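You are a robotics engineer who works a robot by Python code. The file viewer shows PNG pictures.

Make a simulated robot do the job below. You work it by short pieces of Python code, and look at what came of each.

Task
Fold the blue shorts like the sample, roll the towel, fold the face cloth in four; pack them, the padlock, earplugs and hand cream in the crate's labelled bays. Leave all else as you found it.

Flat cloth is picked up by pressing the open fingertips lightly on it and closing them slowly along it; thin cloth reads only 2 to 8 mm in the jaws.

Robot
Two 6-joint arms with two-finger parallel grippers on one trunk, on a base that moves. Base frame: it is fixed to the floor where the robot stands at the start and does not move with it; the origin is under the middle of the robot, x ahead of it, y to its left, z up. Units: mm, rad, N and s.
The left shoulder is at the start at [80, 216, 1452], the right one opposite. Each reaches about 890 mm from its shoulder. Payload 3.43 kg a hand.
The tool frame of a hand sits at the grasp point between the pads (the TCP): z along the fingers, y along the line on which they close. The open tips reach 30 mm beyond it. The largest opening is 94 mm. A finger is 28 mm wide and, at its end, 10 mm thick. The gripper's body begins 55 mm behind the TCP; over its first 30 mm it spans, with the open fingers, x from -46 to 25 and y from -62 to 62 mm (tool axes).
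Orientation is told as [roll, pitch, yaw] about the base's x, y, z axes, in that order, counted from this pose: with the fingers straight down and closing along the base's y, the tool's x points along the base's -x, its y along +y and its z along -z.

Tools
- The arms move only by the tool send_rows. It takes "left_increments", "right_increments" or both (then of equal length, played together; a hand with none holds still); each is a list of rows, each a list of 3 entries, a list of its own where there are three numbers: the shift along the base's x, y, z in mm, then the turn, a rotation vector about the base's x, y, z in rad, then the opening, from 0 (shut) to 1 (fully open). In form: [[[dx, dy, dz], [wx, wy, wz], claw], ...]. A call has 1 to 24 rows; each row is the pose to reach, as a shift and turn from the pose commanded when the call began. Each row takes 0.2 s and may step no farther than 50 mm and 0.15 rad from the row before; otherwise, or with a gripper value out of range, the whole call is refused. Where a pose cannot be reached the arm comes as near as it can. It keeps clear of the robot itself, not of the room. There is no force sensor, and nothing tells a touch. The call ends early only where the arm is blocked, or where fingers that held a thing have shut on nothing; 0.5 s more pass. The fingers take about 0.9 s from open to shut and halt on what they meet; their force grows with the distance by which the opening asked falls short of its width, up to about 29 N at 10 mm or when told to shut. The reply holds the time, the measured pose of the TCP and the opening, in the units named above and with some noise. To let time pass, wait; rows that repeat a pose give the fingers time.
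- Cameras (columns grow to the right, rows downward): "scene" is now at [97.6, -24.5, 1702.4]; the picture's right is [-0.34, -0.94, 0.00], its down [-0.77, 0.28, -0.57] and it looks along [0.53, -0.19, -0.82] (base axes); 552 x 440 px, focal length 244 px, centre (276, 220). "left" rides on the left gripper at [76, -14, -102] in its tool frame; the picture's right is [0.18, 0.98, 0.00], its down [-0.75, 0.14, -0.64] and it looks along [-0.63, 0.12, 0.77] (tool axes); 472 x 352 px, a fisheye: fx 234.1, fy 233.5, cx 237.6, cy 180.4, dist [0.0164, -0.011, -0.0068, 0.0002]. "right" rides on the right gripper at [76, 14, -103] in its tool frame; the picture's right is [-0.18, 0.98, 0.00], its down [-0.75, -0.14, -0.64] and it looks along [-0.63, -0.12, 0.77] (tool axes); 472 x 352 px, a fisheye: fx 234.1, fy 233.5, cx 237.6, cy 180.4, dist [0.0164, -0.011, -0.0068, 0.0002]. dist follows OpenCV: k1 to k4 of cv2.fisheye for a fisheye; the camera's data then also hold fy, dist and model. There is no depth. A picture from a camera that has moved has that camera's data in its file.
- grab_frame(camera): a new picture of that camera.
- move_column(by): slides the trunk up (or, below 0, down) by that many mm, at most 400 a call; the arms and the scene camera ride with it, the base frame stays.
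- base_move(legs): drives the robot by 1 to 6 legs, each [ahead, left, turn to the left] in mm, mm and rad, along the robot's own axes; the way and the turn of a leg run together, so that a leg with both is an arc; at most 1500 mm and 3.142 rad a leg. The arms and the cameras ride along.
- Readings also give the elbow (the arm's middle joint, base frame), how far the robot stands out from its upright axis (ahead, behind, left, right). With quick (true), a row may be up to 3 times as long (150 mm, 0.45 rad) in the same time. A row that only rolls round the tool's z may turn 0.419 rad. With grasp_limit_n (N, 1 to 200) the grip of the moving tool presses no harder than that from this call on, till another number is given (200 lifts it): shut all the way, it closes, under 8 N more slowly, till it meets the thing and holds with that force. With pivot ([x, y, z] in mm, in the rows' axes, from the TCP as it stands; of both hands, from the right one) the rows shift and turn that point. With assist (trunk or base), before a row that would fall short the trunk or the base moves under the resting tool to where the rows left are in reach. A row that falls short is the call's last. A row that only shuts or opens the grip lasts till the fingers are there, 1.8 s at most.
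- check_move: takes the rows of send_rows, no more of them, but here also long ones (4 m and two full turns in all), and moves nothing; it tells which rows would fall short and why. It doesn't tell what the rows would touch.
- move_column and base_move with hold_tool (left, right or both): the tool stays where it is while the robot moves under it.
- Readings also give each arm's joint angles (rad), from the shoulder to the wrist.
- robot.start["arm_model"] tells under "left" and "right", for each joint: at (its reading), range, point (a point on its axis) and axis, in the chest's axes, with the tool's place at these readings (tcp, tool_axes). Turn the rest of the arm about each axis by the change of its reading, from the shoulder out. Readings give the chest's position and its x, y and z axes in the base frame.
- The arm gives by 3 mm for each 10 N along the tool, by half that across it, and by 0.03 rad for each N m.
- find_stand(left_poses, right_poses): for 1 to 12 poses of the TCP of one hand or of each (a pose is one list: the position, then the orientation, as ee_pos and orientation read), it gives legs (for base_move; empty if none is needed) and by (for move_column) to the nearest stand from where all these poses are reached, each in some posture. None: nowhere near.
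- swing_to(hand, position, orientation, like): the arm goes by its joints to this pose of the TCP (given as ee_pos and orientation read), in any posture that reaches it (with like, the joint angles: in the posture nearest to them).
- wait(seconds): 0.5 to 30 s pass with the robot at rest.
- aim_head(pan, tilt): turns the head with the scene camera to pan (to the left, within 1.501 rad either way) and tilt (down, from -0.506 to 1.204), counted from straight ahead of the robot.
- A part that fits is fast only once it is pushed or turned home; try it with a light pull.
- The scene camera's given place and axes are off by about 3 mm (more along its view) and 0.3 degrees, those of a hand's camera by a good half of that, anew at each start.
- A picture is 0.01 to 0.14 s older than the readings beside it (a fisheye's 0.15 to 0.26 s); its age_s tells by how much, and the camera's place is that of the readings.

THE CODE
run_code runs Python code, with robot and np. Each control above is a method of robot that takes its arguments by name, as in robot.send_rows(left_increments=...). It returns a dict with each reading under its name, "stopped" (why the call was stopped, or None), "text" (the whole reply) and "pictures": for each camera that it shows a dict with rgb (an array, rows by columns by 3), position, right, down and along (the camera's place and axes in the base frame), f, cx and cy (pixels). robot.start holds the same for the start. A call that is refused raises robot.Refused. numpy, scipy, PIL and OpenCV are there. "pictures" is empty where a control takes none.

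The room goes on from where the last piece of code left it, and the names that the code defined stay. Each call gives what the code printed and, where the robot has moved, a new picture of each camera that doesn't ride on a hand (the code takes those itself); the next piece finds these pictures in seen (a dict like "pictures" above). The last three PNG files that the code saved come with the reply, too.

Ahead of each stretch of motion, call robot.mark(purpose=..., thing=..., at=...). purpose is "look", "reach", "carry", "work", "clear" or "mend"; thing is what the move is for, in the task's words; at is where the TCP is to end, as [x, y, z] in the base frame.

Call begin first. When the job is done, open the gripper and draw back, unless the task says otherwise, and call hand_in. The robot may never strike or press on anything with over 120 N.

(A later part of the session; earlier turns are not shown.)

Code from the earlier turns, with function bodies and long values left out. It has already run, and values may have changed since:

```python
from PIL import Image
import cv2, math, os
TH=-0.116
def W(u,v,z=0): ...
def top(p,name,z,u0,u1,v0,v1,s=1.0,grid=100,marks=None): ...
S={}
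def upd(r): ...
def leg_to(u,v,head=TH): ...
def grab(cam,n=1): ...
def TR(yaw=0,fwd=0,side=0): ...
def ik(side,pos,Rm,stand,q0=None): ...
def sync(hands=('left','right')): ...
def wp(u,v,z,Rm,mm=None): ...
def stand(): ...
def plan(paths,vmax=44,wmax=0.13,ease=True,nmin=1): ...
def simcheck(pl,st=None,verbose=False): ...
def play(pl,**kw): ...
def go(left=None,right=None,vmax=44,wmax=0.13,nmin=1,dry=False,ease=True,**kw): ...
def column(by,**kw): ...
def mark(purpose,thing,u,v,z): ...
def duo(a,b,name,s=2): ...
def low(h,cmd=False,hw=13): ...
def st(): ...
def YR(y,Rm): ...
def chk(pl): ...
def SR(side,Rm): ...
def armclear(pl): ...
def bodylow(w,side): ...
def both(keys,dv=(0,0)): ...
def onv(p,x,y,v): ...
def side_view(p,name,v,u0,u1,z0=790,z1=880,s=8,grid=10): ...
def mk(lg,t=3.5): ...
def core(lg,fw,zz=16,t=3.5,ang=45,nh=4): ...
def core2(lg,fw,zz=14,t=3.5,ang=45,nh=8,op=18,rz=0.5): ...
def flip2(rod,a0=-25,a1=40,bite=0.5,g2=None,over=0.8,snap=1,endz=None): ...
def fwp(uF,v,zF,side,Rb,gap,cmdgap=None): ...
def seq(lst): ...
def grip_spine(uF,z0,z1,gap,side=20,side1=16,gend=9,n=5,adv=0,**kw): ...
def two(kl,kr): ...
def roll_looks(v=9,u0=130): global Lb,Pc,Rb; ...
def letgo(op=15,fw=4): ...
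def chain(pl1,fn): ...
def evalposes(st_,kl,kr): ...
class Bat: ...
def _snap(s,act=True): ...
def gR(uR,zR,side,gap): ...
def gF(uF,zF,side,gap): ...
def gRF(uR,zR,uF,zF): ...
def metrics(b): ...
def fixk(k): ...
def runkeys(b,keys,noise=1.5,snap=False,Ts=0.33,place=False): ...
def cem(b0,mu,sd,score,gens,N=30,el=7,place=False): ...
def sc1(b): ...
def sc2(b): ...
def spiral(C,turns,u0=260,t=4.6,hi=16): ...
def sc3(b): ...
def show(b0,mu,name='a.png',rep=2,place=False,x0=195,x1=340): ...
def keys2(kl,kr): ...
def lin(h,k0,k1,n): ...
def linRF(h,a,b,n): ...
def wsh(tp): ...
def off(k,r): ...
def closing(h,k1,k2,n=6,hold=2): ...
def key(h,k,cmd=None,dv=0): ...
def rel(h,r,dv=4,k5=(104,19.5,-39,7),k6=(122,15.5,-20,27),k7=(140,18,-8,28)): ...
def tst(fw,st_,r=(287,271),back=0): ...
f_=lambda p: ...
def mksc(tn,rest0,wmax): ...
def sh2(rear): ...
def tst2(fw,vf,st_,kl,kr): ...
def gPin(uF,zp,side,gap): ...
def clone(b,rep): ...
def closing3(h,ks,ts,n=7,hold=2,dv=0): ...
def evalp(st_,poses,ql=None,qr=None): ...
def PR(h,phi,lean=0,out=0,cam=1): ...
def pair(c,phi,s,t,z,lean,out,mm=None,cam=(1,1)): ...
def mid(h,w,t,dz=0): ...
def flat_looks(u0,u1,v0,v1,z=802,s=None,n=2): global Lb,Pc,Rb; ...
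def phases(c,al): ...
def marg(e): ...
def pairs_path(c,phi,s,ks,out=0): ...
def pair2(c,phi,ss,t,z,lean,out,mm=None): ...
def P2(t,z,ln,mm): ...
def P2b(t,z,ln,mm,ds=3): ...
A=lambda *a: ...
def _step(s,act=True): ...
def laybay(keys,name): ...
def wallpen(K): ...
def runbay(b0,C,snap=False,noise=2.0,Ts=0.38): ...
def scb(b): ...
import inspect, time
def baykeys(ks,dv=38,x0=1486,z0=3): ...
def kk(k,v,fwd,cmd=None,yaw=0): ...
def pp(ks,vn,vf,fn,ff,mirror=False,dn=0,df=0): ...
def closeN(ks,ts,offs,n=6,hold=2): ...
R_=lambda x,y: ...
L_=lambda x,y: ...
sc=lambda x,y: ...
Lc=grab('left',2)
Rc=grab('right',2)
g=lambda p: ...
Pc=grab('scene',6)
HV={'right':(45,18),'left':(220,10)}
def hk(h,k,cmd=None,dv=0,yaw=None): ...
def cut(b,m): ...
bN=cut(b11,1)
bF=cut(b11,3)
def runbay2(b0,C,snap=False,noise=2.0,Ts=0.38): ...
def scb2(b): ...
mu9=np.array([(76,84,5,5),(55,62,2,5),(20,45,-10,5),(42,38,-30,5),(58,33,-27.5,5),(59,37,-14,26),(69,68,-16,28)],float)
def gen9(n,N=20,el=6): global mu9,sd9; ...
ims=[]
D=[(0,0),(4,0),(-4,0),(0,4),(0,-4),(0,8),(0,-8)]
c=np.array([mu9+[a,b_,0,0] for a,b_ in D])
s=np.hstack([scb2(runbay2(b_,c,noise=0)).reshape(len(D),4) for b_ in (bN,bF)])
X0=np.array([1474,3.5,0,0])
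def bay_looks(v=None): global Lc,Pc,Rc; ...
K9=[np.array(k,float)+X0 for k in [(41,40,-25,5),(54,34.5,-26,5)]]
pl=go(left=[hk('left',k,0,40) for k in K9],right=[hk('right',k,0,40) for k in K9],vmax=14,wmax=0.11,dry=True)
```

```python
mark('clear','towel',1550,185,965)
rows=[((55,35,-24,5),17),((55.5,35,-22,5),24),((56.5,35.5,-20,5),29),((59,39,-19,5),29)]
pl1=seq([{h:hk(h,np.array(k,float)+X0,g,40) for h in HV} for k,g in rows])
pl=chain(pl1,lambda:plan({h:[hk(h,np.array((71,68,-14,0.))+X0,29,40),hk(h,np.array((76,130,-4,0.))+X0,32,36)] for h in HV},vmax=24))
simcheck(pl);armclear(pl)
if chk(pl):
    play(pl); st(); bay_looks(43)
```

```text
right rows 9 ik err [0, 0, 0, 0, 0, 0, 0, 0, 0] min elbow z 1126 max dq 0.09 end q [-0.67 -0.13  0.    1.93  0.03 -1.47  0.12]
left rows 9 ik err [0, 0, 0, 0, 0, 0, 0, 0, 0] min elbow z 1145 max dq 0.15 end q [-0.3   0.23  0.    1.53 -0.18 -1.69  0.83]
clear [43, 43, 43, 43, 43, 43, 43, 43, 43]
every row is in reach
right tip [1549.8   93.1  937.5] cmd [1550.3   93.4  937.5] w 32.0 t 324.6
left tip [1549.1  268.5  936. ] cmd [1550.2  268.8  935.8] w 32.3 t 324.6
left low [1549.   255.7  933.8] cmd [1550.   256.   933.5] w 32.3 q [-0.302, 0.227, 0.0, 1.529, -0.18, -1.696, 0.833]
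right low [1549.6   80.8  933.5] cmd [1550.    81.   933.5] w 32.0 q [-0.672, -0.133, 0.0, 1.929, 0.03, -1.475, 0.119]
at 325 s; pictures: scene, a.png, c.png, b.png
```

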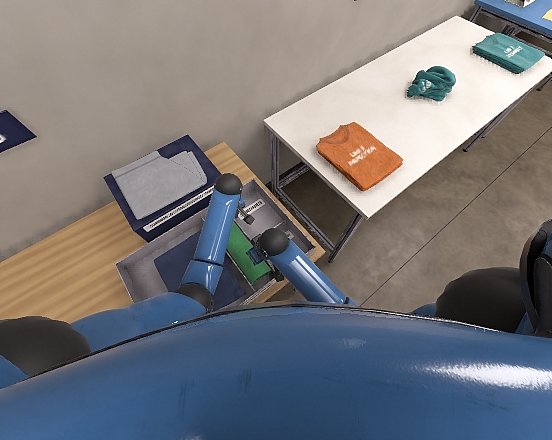

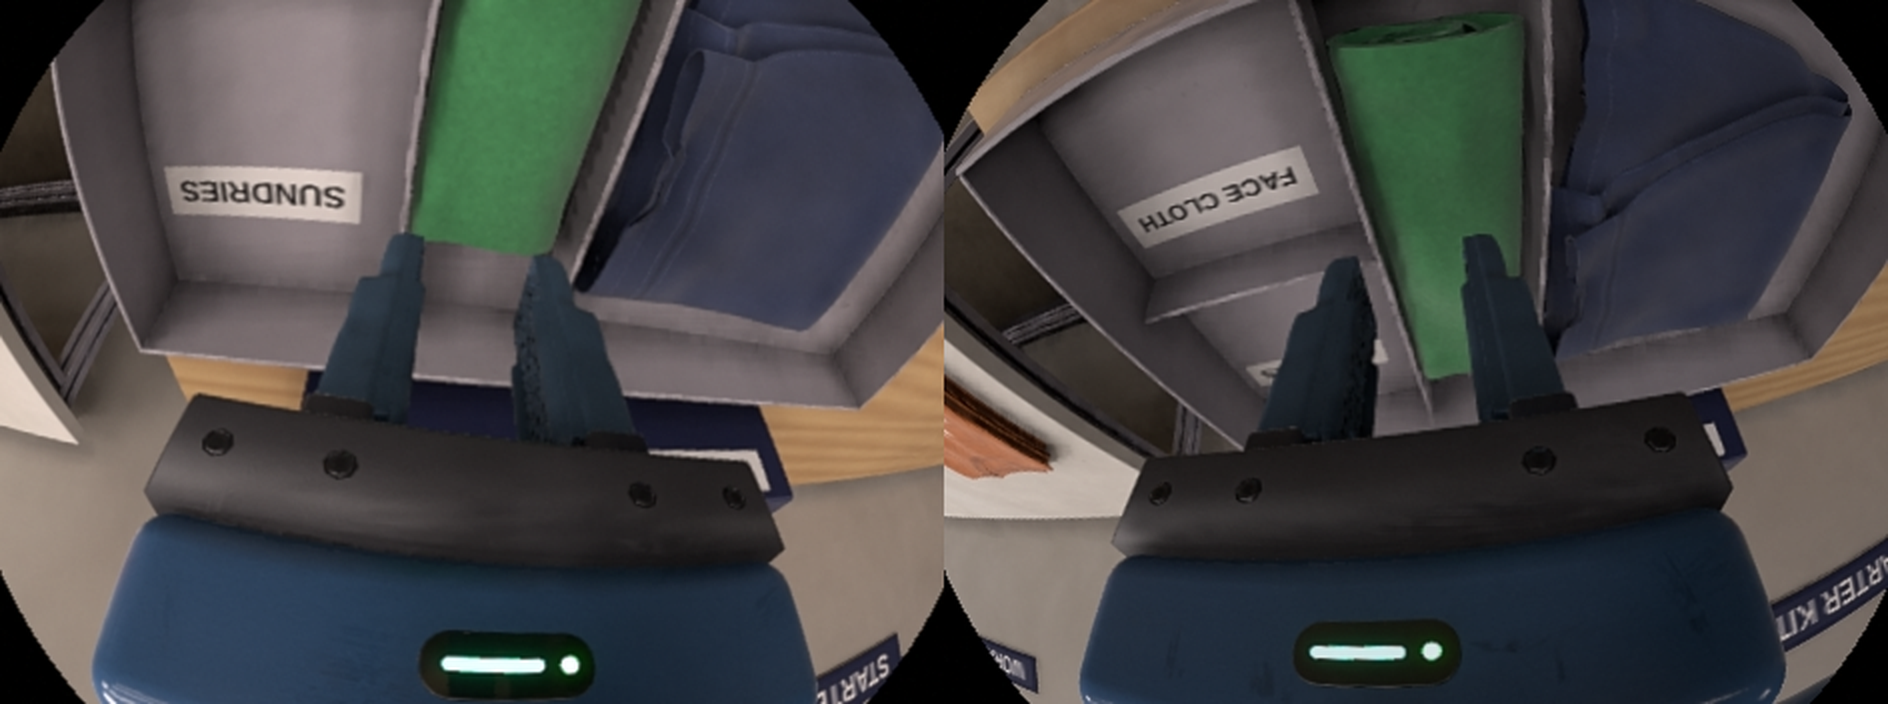

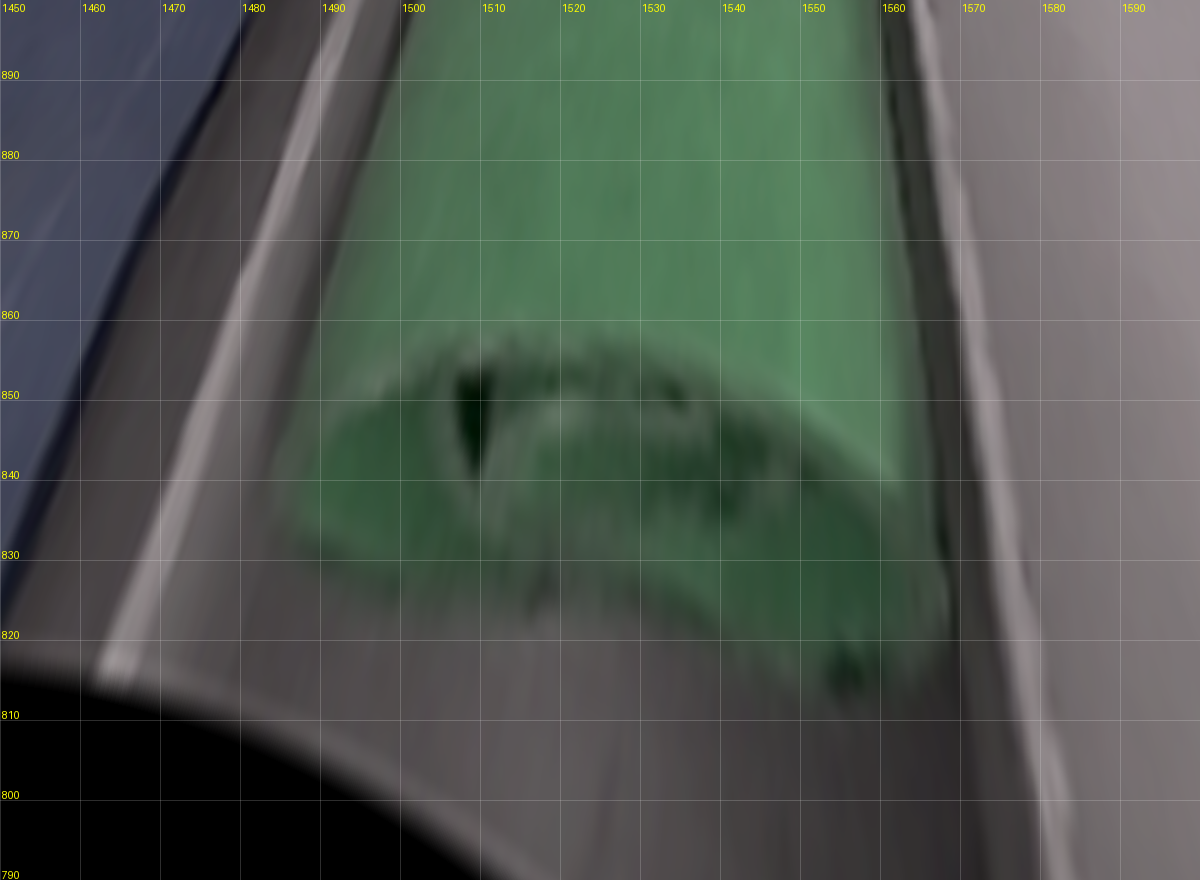

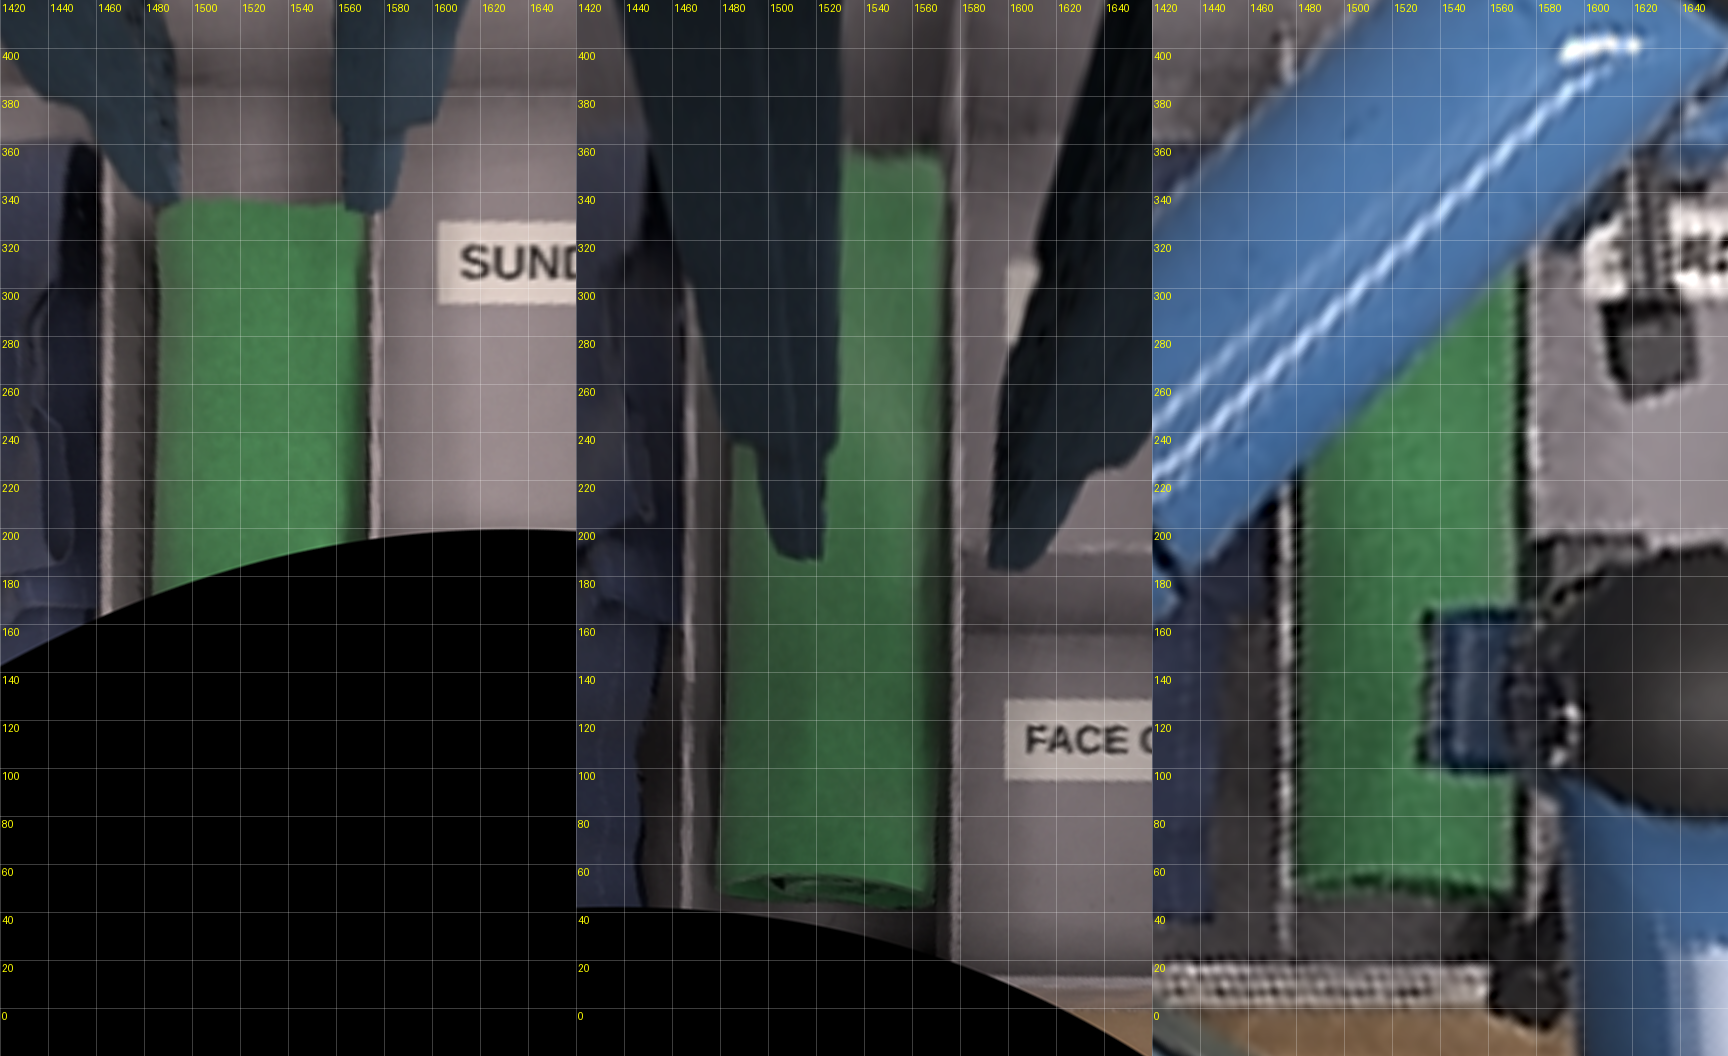

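```python
Rz=grab('right',6)
Image.fromarray(np.clip(255*(Rz['rgb']/110.)**0.8,0,255).astype(np.uint8)).crop((270,0,470,200)).resize((1400,1400),Image.LANCZOS).save('a.png')
def FR(phi,lean,fwd=0):
    """closing along direction phi (deg, table), tips lean toward phi by lean, camera on the right of phi"""
    return YR(phi,SR(lean,TR(0,fwd)))
def fk_(c,phi,k,cmd=None,fwd=0,dn=0):
    a=math.radians(phi); t,z,sd_,g=[float(x) for x in k]
    return wp(c[0]+t*math.cos(a)-dn*math.sin(a),c[1]+t*math.sin(a)+dn*math.cos(a),800+z,FR(phi,sd_,fwd),g if cmd is None else cmd)
pr=[fk_((244,187),-40,k) for k in [(10,70,15,36),(10,6,15,36),(45,80,20,5)]]
res=[]
for tilt in (0,15):
  plk=[wp(62,390,z,FR(47,0,tilt),60) for z in (880,805,900)]
  for zc in (1330,1400,1490):
    for hd in (-0.5,-0.25,0,0.3):
      for u_ in (150,220,300,380):
        r=evalp((u_,-235,hd,zc),list(zip(plk,pr)))
        if r: res.append((r,(u_,hd,zc,tilt)))
res.sort(key=lambda x:-min(x[0][0]/200,x[0][1],x[0][2]/3))
for r in res[:16]: print(r)
```

```text
((72, 0.2, 0.57, 0.19, -0.75, 1.76), (220, -0.25, 1490, 0))
((50, 0.18, 0.75, -0.06, -0.62, 1.76), (150, -0.25, 1490, 15))
((36, 0.2, 0.57, 0.08, -0.75, 1.76), (220, -0.25, 1490, 15))
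((93, 0.18, 0.52, 0.05, -0.62, 1.89), (150, -0.25, 1490, 0))
((23, 0.17, 0.4, -0.04, -0.69, 1.6), (300, 0, 1490, 15))
((53, 0.01, 0.78, 0.52, -0.95, 1.84), (220, -0.5, 1400, 0))
((26, 0.01, 0.78, 0.41, -0.95, 1.84), (220, -0.5, 1400, 15))
at 325 s; pictures: a.png
```

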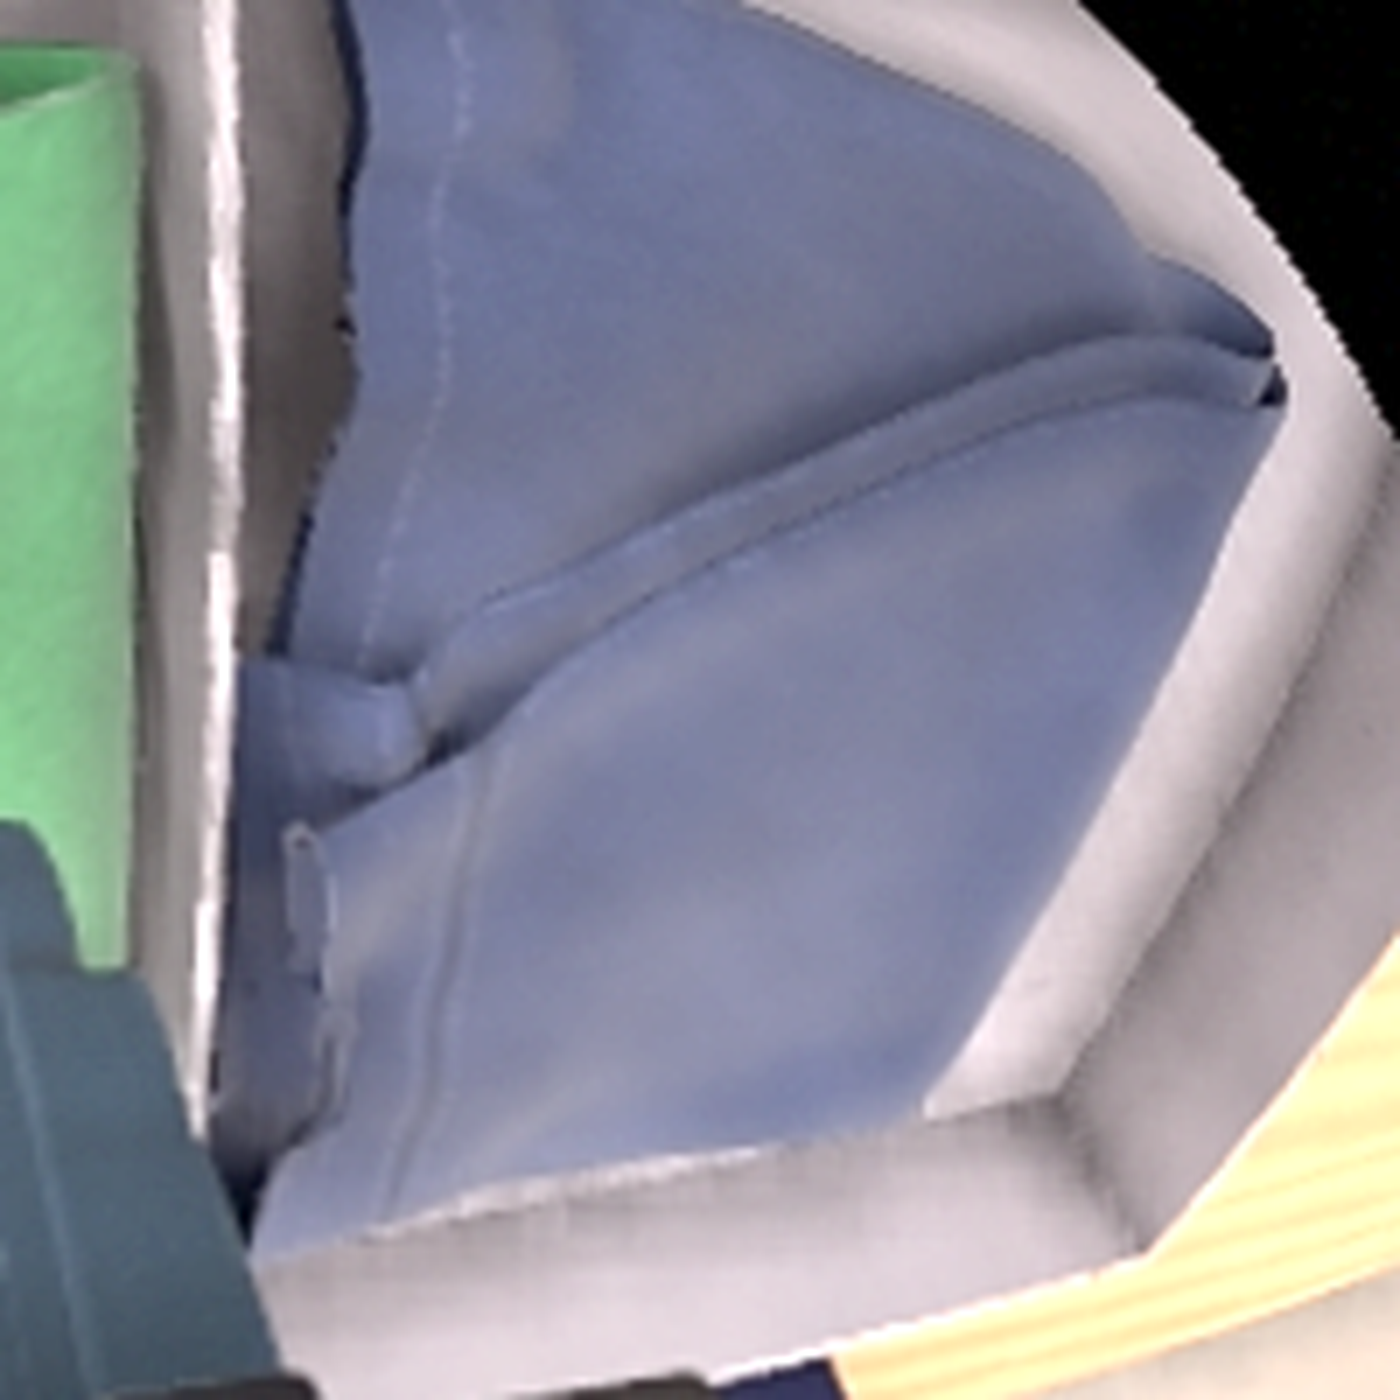

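```python
def legok(u,v,h,leg=(25,10)):
    d=np.array(leg)-[u,v]; a=d@[-math.sin(h),math.cos(h)]; l=abs(d@[math.cos(h),math.sin(h)]); return a>=285 or l>=310
res=[];t0=time.time()
for fw in (0,10):
  pr=[fk_((244,187),-40,k,fwd=fw) for k in [(10,70,12,36),(10,6,12,36),(45,80,15,5)]]
  plk=[wp(62,390,z,FR(47,0,0),60) for z in (880,805,900)]
  for zc in (1420,1490):
    for hd,u_,v_ in [(-0.5,270,-230),(-0.4,275,-230),(-0.25,285,-230),(0,200,-275),(0,280,-275),(0,340,-230),(0.15,220,-250),(0.3,220,-230),(0.3,300,-230),(0.5,300,-230),(0.5,380,-230),(0.68,480,-230)]:
        r=evalp((u_,v_,hd,zc),list(zip(plk,pr)))
        if r: res.append((r,(u_,v_,hd,zc,fw),legok(u_,v_,hd)))
res.sort(key=lambda x:-min(x[0][0]/200,x[0][1],x[0][2]/3))
for r in res[:16]: print(r)
print(time.time()-t0)
```

```text
((42, 0.13, 0.57, 0.63, -1.02, 1.75), (270, -230, -0.5, 1420, 0), np.True_)
((29, 0.3, 0.39, 0.32, -0.94, 1.53), (285, -230, -0.25, 1490, 10), np.True_)
((20, 0.12, 0.82, 0.5, -1.03, 1.65), (275, -230, -0.4, 1420, 10), np.True_)
((50, 0.09, 0.74, 0.5, -0.96, 1.72), (275, -230, -0.4, 1420, 0), np.True_)
((26, 0.07, 0.97, 0.32, -0.94, 1.61), (285, -230, -0.25, 1420, 10), np.True_)
((13, 0.15, 0.69, 0.63, -1.1, 1.67), (270, -230, -0.5, 1420, 10), np.True_)
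((56, 0.04, 0.92, 0.32, -0.86, 1.68), (285, -230, -0.25, 1420, 0), np.True_)
((15, 0.03, 0.71, 0.11, -0.84, 1.48), (340, -230, 0, 1420, 10), np.True_)
((46, 0.01, 0.71, 0.11, -0.75, 1.55), (340, -230, 0, 1420, 0), np.True_)
2.7949070930480957
at 325 s; pictures: none, as the robot has not moved
```

```python
def ev1(h,st_,ws):
    q=[0,0.3,0,1.4,0,-1.6,0]; o=[]
    for w in ws:
        q,e,_=ik(h,w[0],w[1],st_,q)
        if e>3: return None
        o.append((2.007+q[5],q[3],q[0],3-abs(q[6])))
    return tuple(np.round(np.min(o,0),2))
for fw in (0,8):
  pr=[fk_((244,187),-40,k,fwd=fw) for k in [(10,55,10,36),(10,6,13,36)]]+[fk_((275,160),-25,(0,90,5,5),fwd=fw),fk_((320,130),0,(0,210,8,5),fwd=15)]
  plk=[wp(62,390,z,FR(47,0,0),60) for z in (870,805,900)]
  for zc in (1450,1490):
    for hd,u_,v_ in [(-0.3,280,-225),(-0.15,300,-225),(0,330,-225),(0,240,-275),(0.15,220,-250),(0.3,220,-230),(0.3,300,-230)]:
        st_=(u_,v_,hd,zc); a=ev1('right',st_,pr); b_=ev1('left',st_,plk)
        if a: print(fw,st_,a,b_,evalp(st_,[(plk[2],pr[1]),(plk[0],pr[0])]))
```

```text
0 (280, -225, -0.3, 1450) (np.float64(0.0), np.float64(0.68), np.float64(-0.97), np.float64(1.68)) (np.float64(0.28), np.float64(1.03), np.float64(0.37), np.float64(2.25)) (59, 0.28, 0.68, 0.37, -0.9, 1.68)
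0 (240, -275, 0, 1450) (np.float64(0.01), np.float64(1.0), np.float64(-0.56), np.float64(1.76)) None (97, 0.25, 0.42, -0.06, -0.53, 1.76)
0 (220, -250, 0.15, 1450) (np.float64(0.01), np.float64(1.31), np.float64(-0.42), np.float64(1.77)) None None
0 (220, -230, 0.3, 1450) (np.float64(0.03), np.float64(1.5), np.float64(-0.32), np.float64(1.75)) None None
0 (300, -225, -0.15, 1490) (np.float64(0.09), np.float64(0.48), np.float64(-0.91), np.float64(1.61)) (np.float64(0.46), np.float64(0.51), np.float64(0.22), np.float64(2.25)) (66, 0.43, 0.48, 0.22, -0.82, 1.61)
0 (330, -225, 0, 1490) (np.float64(0.06), np.float64(0.63), np.float64(-0.88), np.float64(1.55)) None (69, 0.41, 0.63, 0.1, -0.75, 1.55)
0 (240, -275, 0, 1490) (np.float64(0.14), np.float64(0.76), np.float64(-0.56), np.float64(1.75)) None None
0 (220, -250, 0.15, 1490) (np.float64(0.15), np.float64(1.14), np.float64(-0.42), np.float64(1.76)) None None
0 (220, -230, 0.3, 1490) (np.float64(0.18), np.float64(1.34), np.float64(-0.32), np.float64(1.74)) None None
0 (300, -230, 0.3, 1490) (np.float64(0.06), np.float64(1.15), np.float64(-0.58), np.float64(1.57)) None None
8 (280, -225, -0.3, 1450) (np.float64(0.0), np.float64(0.74), np.float64(-0.97), np.float64(1.61)) (np.float64(0.28), np.float64(1.03), np.float64(0.37), np.float64(2.25)) (35, 0.28, 0.74, 0.37, -0.97, 1.61)
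8 (240, -275, 0, 1450) (np.float64(0.01), np.float64(1.05), np.float64(-0.6), np.float64(1.7)) None (87, 0.28, 0.42, -0.06, -0.6, 1.7)
8 (220, -250, 0.15, 1450) (np.float64(0.01), np.float64(1.34), np.float64(-0.46), np.float64(1.71)) None None
8 (220, -230, 0.3, 1450) (np.float64(0.03), np.float64(1.52), np.float64(-0.35), np.float64(1.68)) None None
8 (280, -225, -0.3, 1490) (np.float64(0.12), np.float64(0.22), np.float64(-0.97), np.float64(1.55)) (np.float64(0.4), np.float64(0.8), np.float64(0.37), np.float64(2.25)) (40, 0.4, 0.22, 0.37, -0.97, 1.55)
8 (300, -225, -0.15, 1490) (np.float64(0.09), np.float64(0.54), np.float64(-0.91), np.float64(1.52)) (np.float64(0.46), np.float64(0.51), np.float64(0.22), np.float64(2.25)) (45, 0.45, 0.54, 0.22, -0.88, 1.52)
8 (330, -225, 0, 1490) (np.float64(0.06), np.float64(0.64), np.float64(-0.88), np.float64(1.46)) None (50, 0.41, 0.64, 0.1, -0.81, 1.46)
8 (240, -275, 0, 1490) (np.float64(0.14), np.float64(0.82), np.float64(-0.6), np.float64(1.67)) None None
8 (220, -250, 0.15, 1490) (np.float64(0.15), np.float64(1.17), np.float64(-0.46), np.float64(1.68)) None None
8 (220, -230, 0.3, 1490) (np.float64(0.18), np.float64(1.36), np.float64(-0.35), np.float64(1.65)) None None
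8 (300, -230, 0.3, 1490) (np.float64(0.06), np.float64(1.16), np.float64(-0.58), np.float64(1.49)) None None
at 325 s; pictures: none, as the robot has not moved
```

```python
def drive2(pts,**kw):
    keep=list(S['robot x, y, heading']); legs=[]
    for u,v,h in pts:
        legs.append(leg_to(u,v,TH+h)); S['robot x, y, heading']=list(W(u,v)[:2])+[TH+h]
    S['robot x, y, heading']=keep
    r=upd(robot.base_move(legs=legs,**kw)); sync(); print('base',r['stopped'],np.round(stand(),3),'t',S['time']); return r
mark('reach','face cloth',252,180,840)
drive2([(850,-247,-0.39),(312,-243,-0.21)])
st(); flat_looks(0,420,20,440,z=806)
top(Pc,'c.png',812,0,160,310,450,7,10);
```

```text
base None [ 324.734 -244.962   -0.202 1490.   ] t 332.1
left low [316.4 278.1 933.6] cmd [316.4 278.1 933.6] w 32.3 q [-0.302, 0.227, 0.0, 1.529, -0.18, -1.696, 0.833]
right low [378.  114.3 933.4] cmd [378.  114.3 933.4] w 32.0 q [-0.672, -0.133, 0.0, 1.927, 0.031, -1.475, 0.119]
at 332 s; pictures: scene, b.png, a.png, c.png
```

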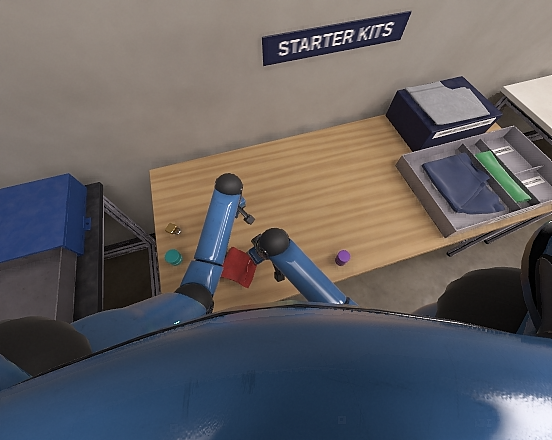

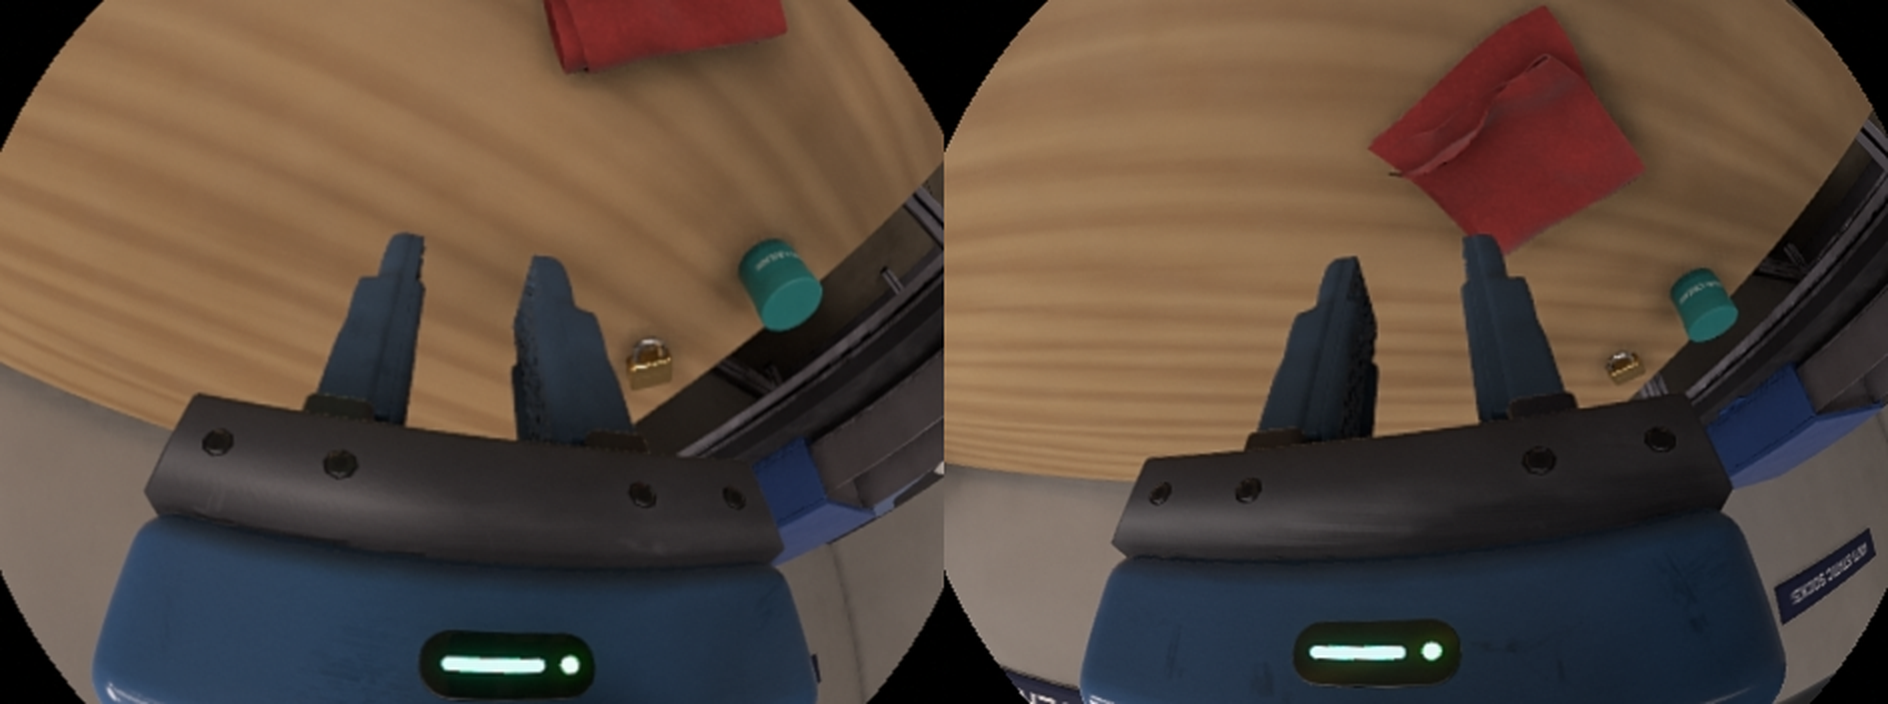

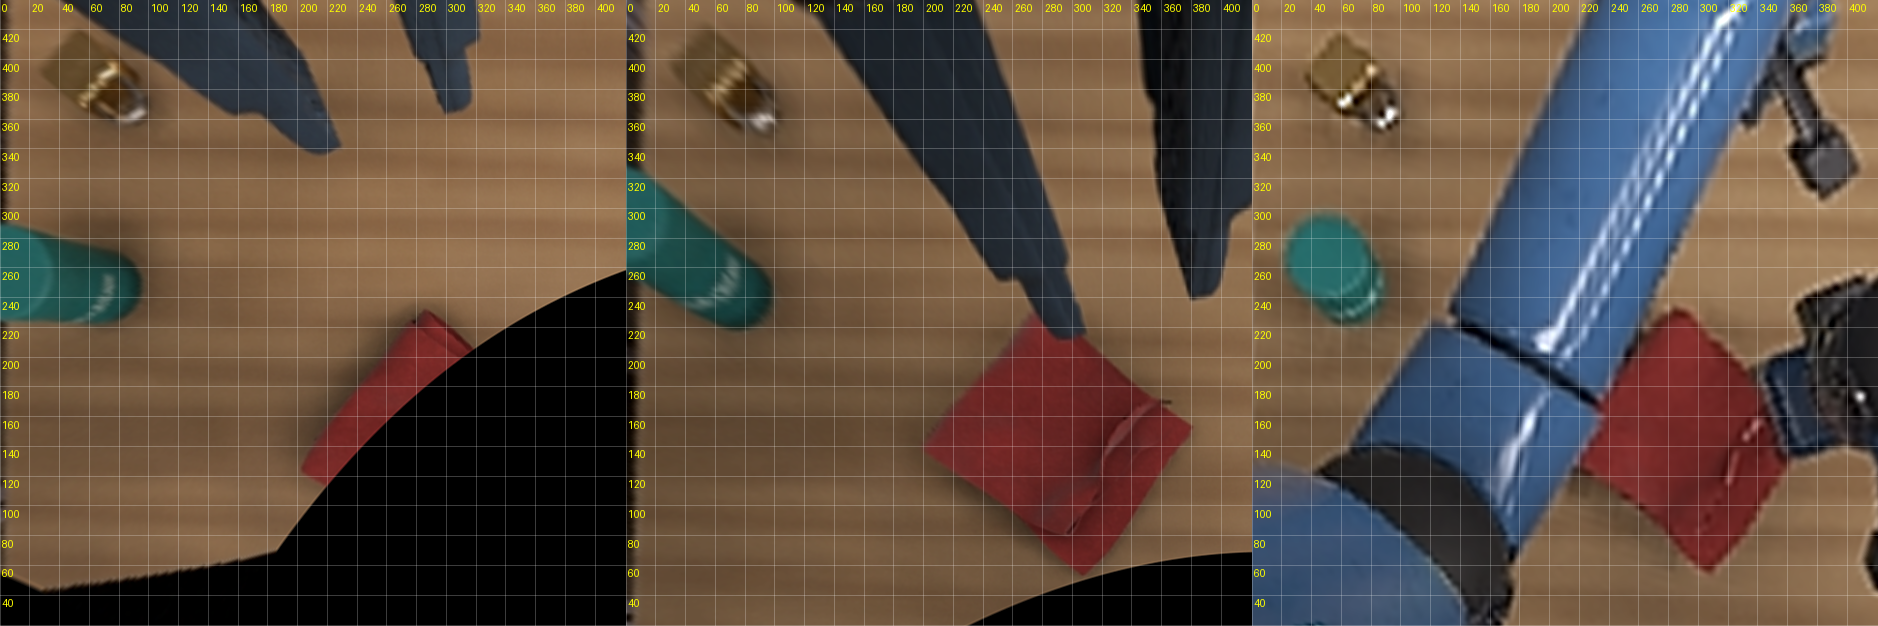

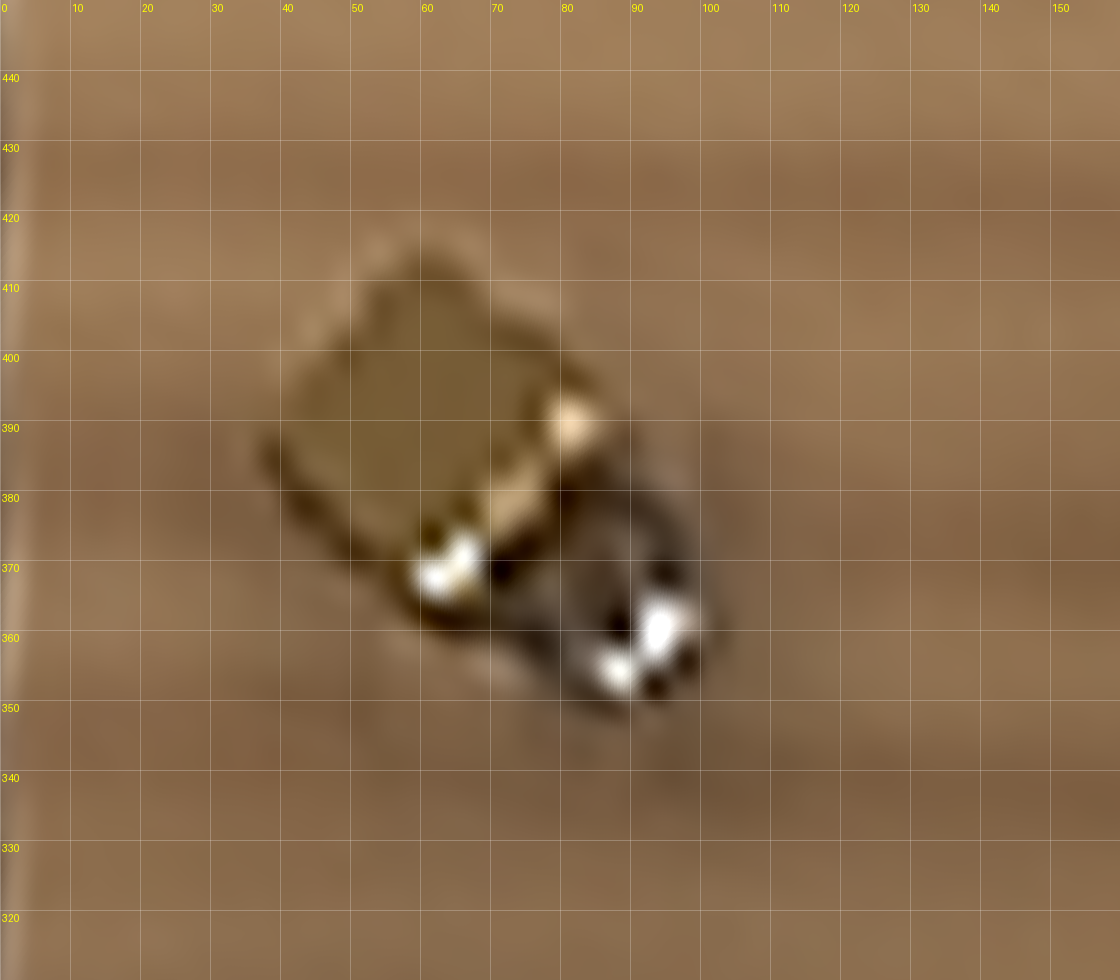

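```python
cF=(243,183);phF=-39.5
pr=[fk_(cF,phF,k) for k in [(10,55,10,36),(10,3,9,36),(23.5,4,8,4)]]+[fk_((275,160),-25,(0,90,5,5)),fk_((350,130),0,(0,205,8,5),fwd=15)]
for tilt in (0,8):
  plk=[wp(61,387,z,FR(48,tilt,0),58) for z in (865,804,930)]
  for zc in (1490,1470,1455):
    st_=stand()[:3]+(zc,); print(tilt,zc,ev1('right',st_,pr[:3]),ev1('right',st_,pr[3:]),ev1('left',st_,plk),evalp(st_,[(plk[1],pr[1]),(plk[0],pr[0])]))
```

```text
0 1490 None (np.float64(0.13), np.float64(1.2), np.float64(-0.9), np.float64(1.9)) (np.float64(0.38), np.float64(0.22), np.float64(0.34), np.float64(2.3)) None
0 1470 (np.float64(0.46), np.float64(0.34), np.float64(-0.88), np.float64(1.62)) (np.float64(0.07), np.float64(1.27), np.float64(-0.9), np.float64(1.91)) (np.float64(0.31), np.float64(0.6), np.float64(0.34), np.float64(2.3)) (50, 0.46, 0.34, 0.34, -0.88, 1.62)
0 1455 (np.float64(0.4), np.float64(0.57), np.float64(-0.88), np.float64(1.62)) (np.float64(0.03), np.float64(1.32), np.float64(-0.9), np.float64(1.91)) (np.float64(0.27), np.float64(0.73), np.float64(0.34), np.float64(2.3)) (48, 0.4, 0.57, 0.34, -0.88, 1.62)
8 1490 None (np.float64(0.13), np.float64(1.2), np.float64(-0.9), np.float64(1.9)) (np.float64(0.43), np.float64(0.61), np.float64(0.39), np.float64(2.34)) None
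8 1470 (np.float64(0.46), np.float64(0.34), np.float64(-0.88), np.float64(1.62)) (np.float64(0.07), np.float64(1.27), np.float64(-0.9), np.float64(1.91)) (np.float64(0.37), np.float64(0.78), np.float64(0.39), np.float64(2.33)) (65, 0.46, 0.34, 0.39, -0.88, 1.62)
8 1455 (np.float64(0.4), np.float64(0.57), np.float64(-0.88), np.float64(1.62)) (np.float64(0.03), np.float64(1.32), np.float64(-0.9), np.float64(1.91)) (np.float64(0.32), np.float64(0.87), np.float64(0.39), np.float64(2.33)) (64, 0.4, 0.57, 0.39, -0.88, 1.62)
at 332 s; pictures: none, as the robot has not moved
```

```python
column(-28)
wl=wp(61,387,862,FR(48,0,0),58); wr=fk_(cF,phF,(9,48,10,36))
pl=go(left=[mid('left',wl,0.7,22),wl],right=[mid('right',wr,0.4,12),wr],dry=True); armclear(pl)
if chk(pl):
    play(pl); st()
    Lb=grab('left',2);Rb=grab('right',2);duo(Lb,Rb,'b.png')
    Image.fromarray(np.hstack([top(Lb,None,816,10,130,330,450,7,10),top(Rb,None,806,180,390,40,250,4,10)])).save('a.png')
```

```text
col None [ 323.214 -245.743   -0.202 1462.1  ] [311.  289.7 907.9] [372.7 125.5 910.4] t 333.1
left rows 12 ik err [0, 0, 0, 0, 0, 0, 0, 0, 0, 0, 0, 0] min elbow z 1118 max dq 0.12 end q [ 0.33  0.49  0.    1.01 -0.   -1.49  0.71]
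right rows 12 ik err [0, 0, 0, 0, 0, 0, 0, 0, 0, 0, 0, 0] min elbow z 1098 max dq 0.2 end q [-0.88  0.57  0.    0.81 -0.04 -1.55  1.37]
clear [56, 79, 90, 97, 103, 98, 89, 81, 73, 64, 54, 50]
every row is in reach
left tip [ 61.7 386.8 862.1] cmd [ 61. 387. 862.] w 57.8 t 336.7
right tip [250.7 178.  846.9] cmd [249.9 177.3 848. ] w 35.0 t 336.7
left low [ 61.7 386.8 862.1] cmd [ 61. 387. 862.] w 57.8 q [0.335, 0.483, 0.0, 1.011, -0.003, -1.496, 0.71]
right low [250.7 178.  846.9] cmd [249.9 177.3 848. ] w 35.0 q [-0.88, 0.571, 0.0, 0.801, -0.037, -1.543, 1.367]
at 337 s; pictures: scene, b.png, a.png
```

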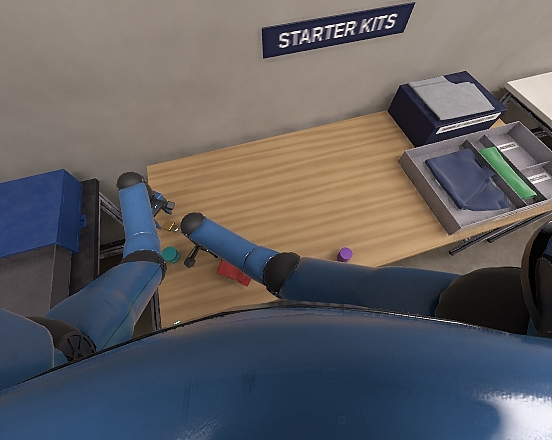

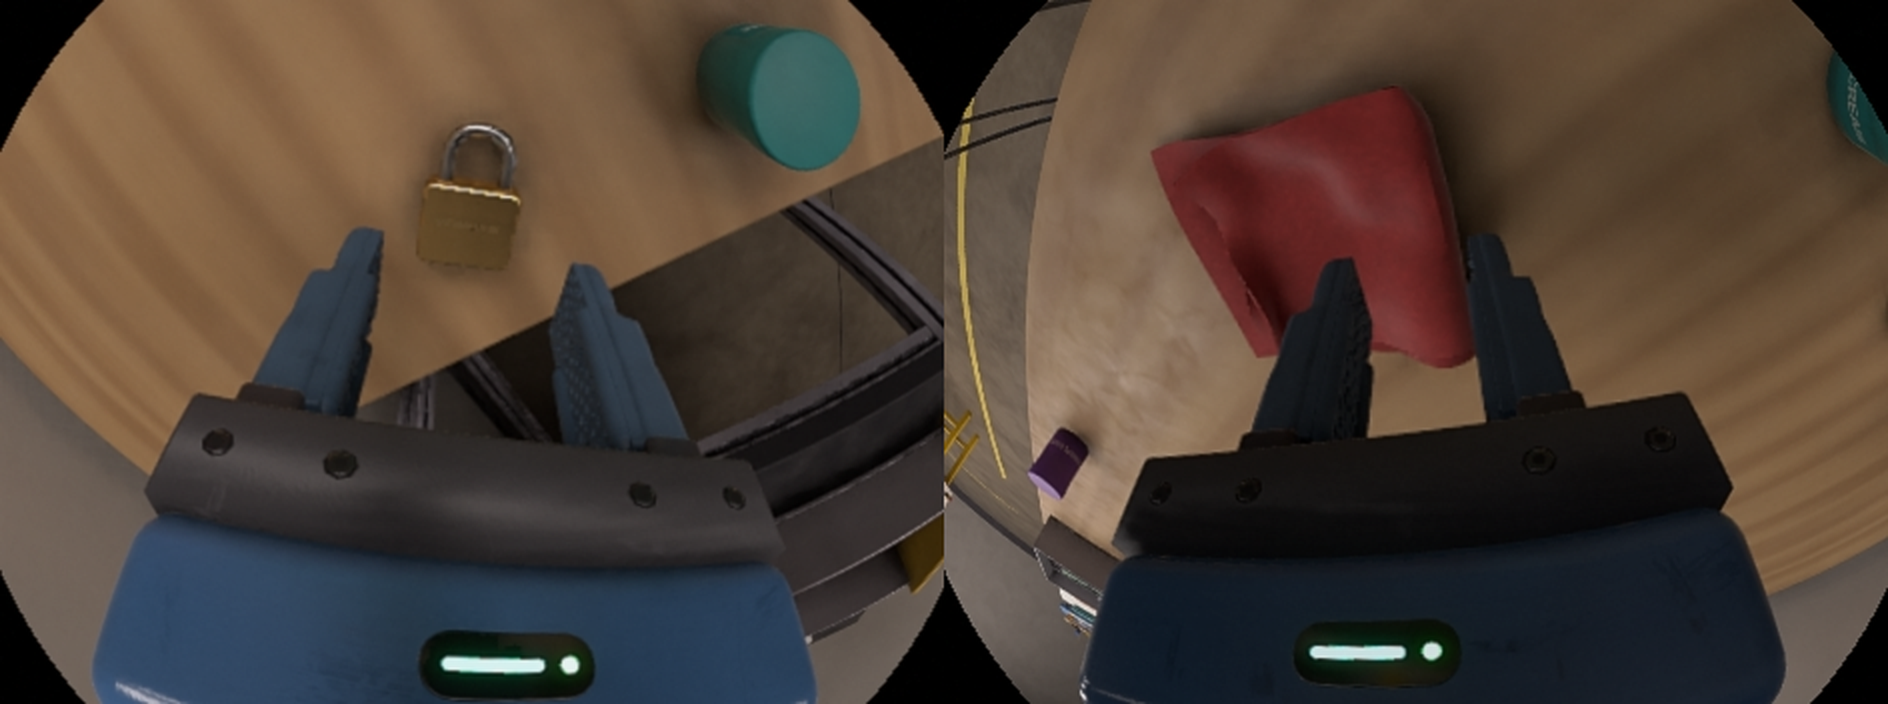

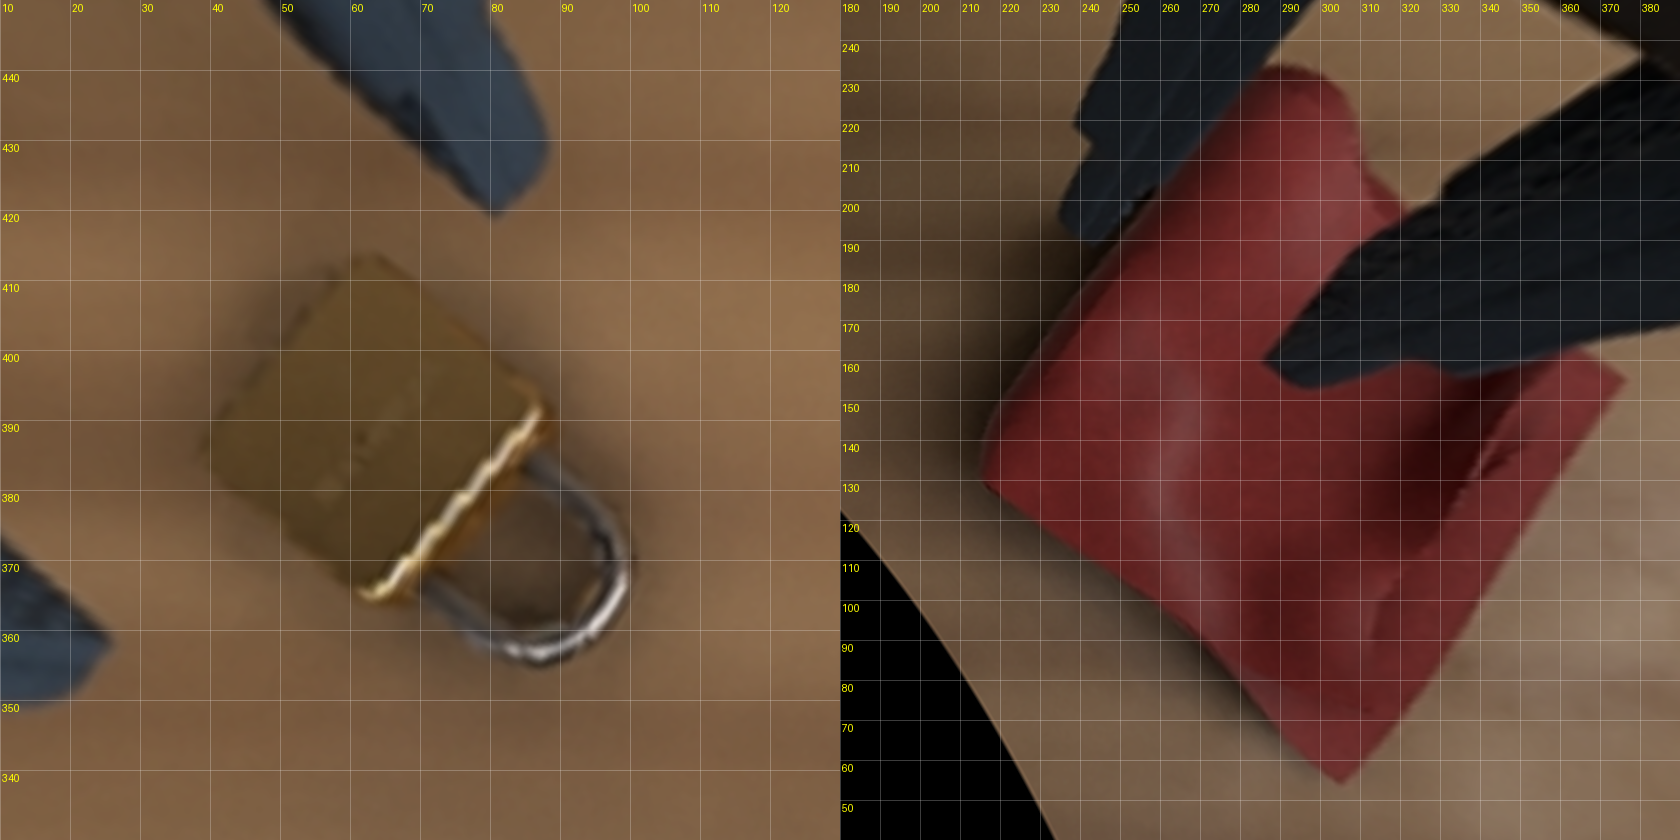

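```python
cF=(244.5,181.5);phF=-36
fA=gRF(-9,14,27,21);fB=gRF(-7,0.8,26,5.5);fC=gRF(8,1.0,25.5,4.2);fD=np.array([23.5,4,8,4.])
def closeF(ks,ts,n=6,hold=2):
    ks=np.array(ks,float); rows=[]
    for i in range(1,n+1):
        tl=np.clip((i-0.45)/(n-0.45),0,1); k=np.array([np.interp(tl,ts,ks[:,j]) for j in range(4)])
        rows.append({'right':fk_(cF,phF,k,max(0,ks[0,3]*(1-i/n)))})
    return seq(rows+[rows[-1]]*hold)
pl1=plan({'right':[fk_(cF,phF,fA),fk_(cF,phF,fB)]},vmax=16)
pl=chain(pl1,lambda:closeF([fB,fC,fD],[0,0.5,1]))
simcheck(pl);armclear(pl)
if chk(pl):
    play(pl)
    mark('reach','padlock',63,389,833)
    RP=FR(48.5,0,0)
    pl1=plan({'left':[wp(63.5,388.5,830,RP,56),wp(63.5,388.5,803.5,RP,52)]},vmax=22)
    pl={'left':pl1['left']+[wp(63.5,388.5,803.5,RP,0)]}
    armclear(pl)
    if chk(pl): play(pl)
    st(); Lb=grab('left',2);Rb=grab('right',2);duo(Lb,Rb,'b.png')
```

```text
right rows 12 ik err [0, 0, 0, 0, 0, 0, 0, 0, 0, 0, 0, 0] min elbow z 1168 max dq 0.12 end q [-0.87  0.53  0.    0.73 -0.04 -1.4   1.31]
clear [51, 56, 65, 72, 72, 72, 72, 74, 78, 81, 81, 81]
every row is in reach
right tip [263.3 169.9 805.9] cmd [263.5 167.7 804. ] w 7.6 t 339.2
clear [76, 75, 75, 76, 76]
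every row is in reach
left tip [ 63.6 388.8 803.8] cmd [ 63.5 388.5 803.5] w 39.3 t 342.1
left low [ 63.6 388.8 803.8] cmd [ 63.5 388.5 803.5] w 39.3 q [0.332, 0.579, 0.0, 0.653, 0.0, -1.232, 0.723]
right low [263.2 169.8 806. ] cmd [263.5 167.7 804. ] w 7.6 q [-0.871, 0.538, 0.0, 0.726, -0.04, -1.398, 1.302]
at 342 s; pictures: scene, b.png
```

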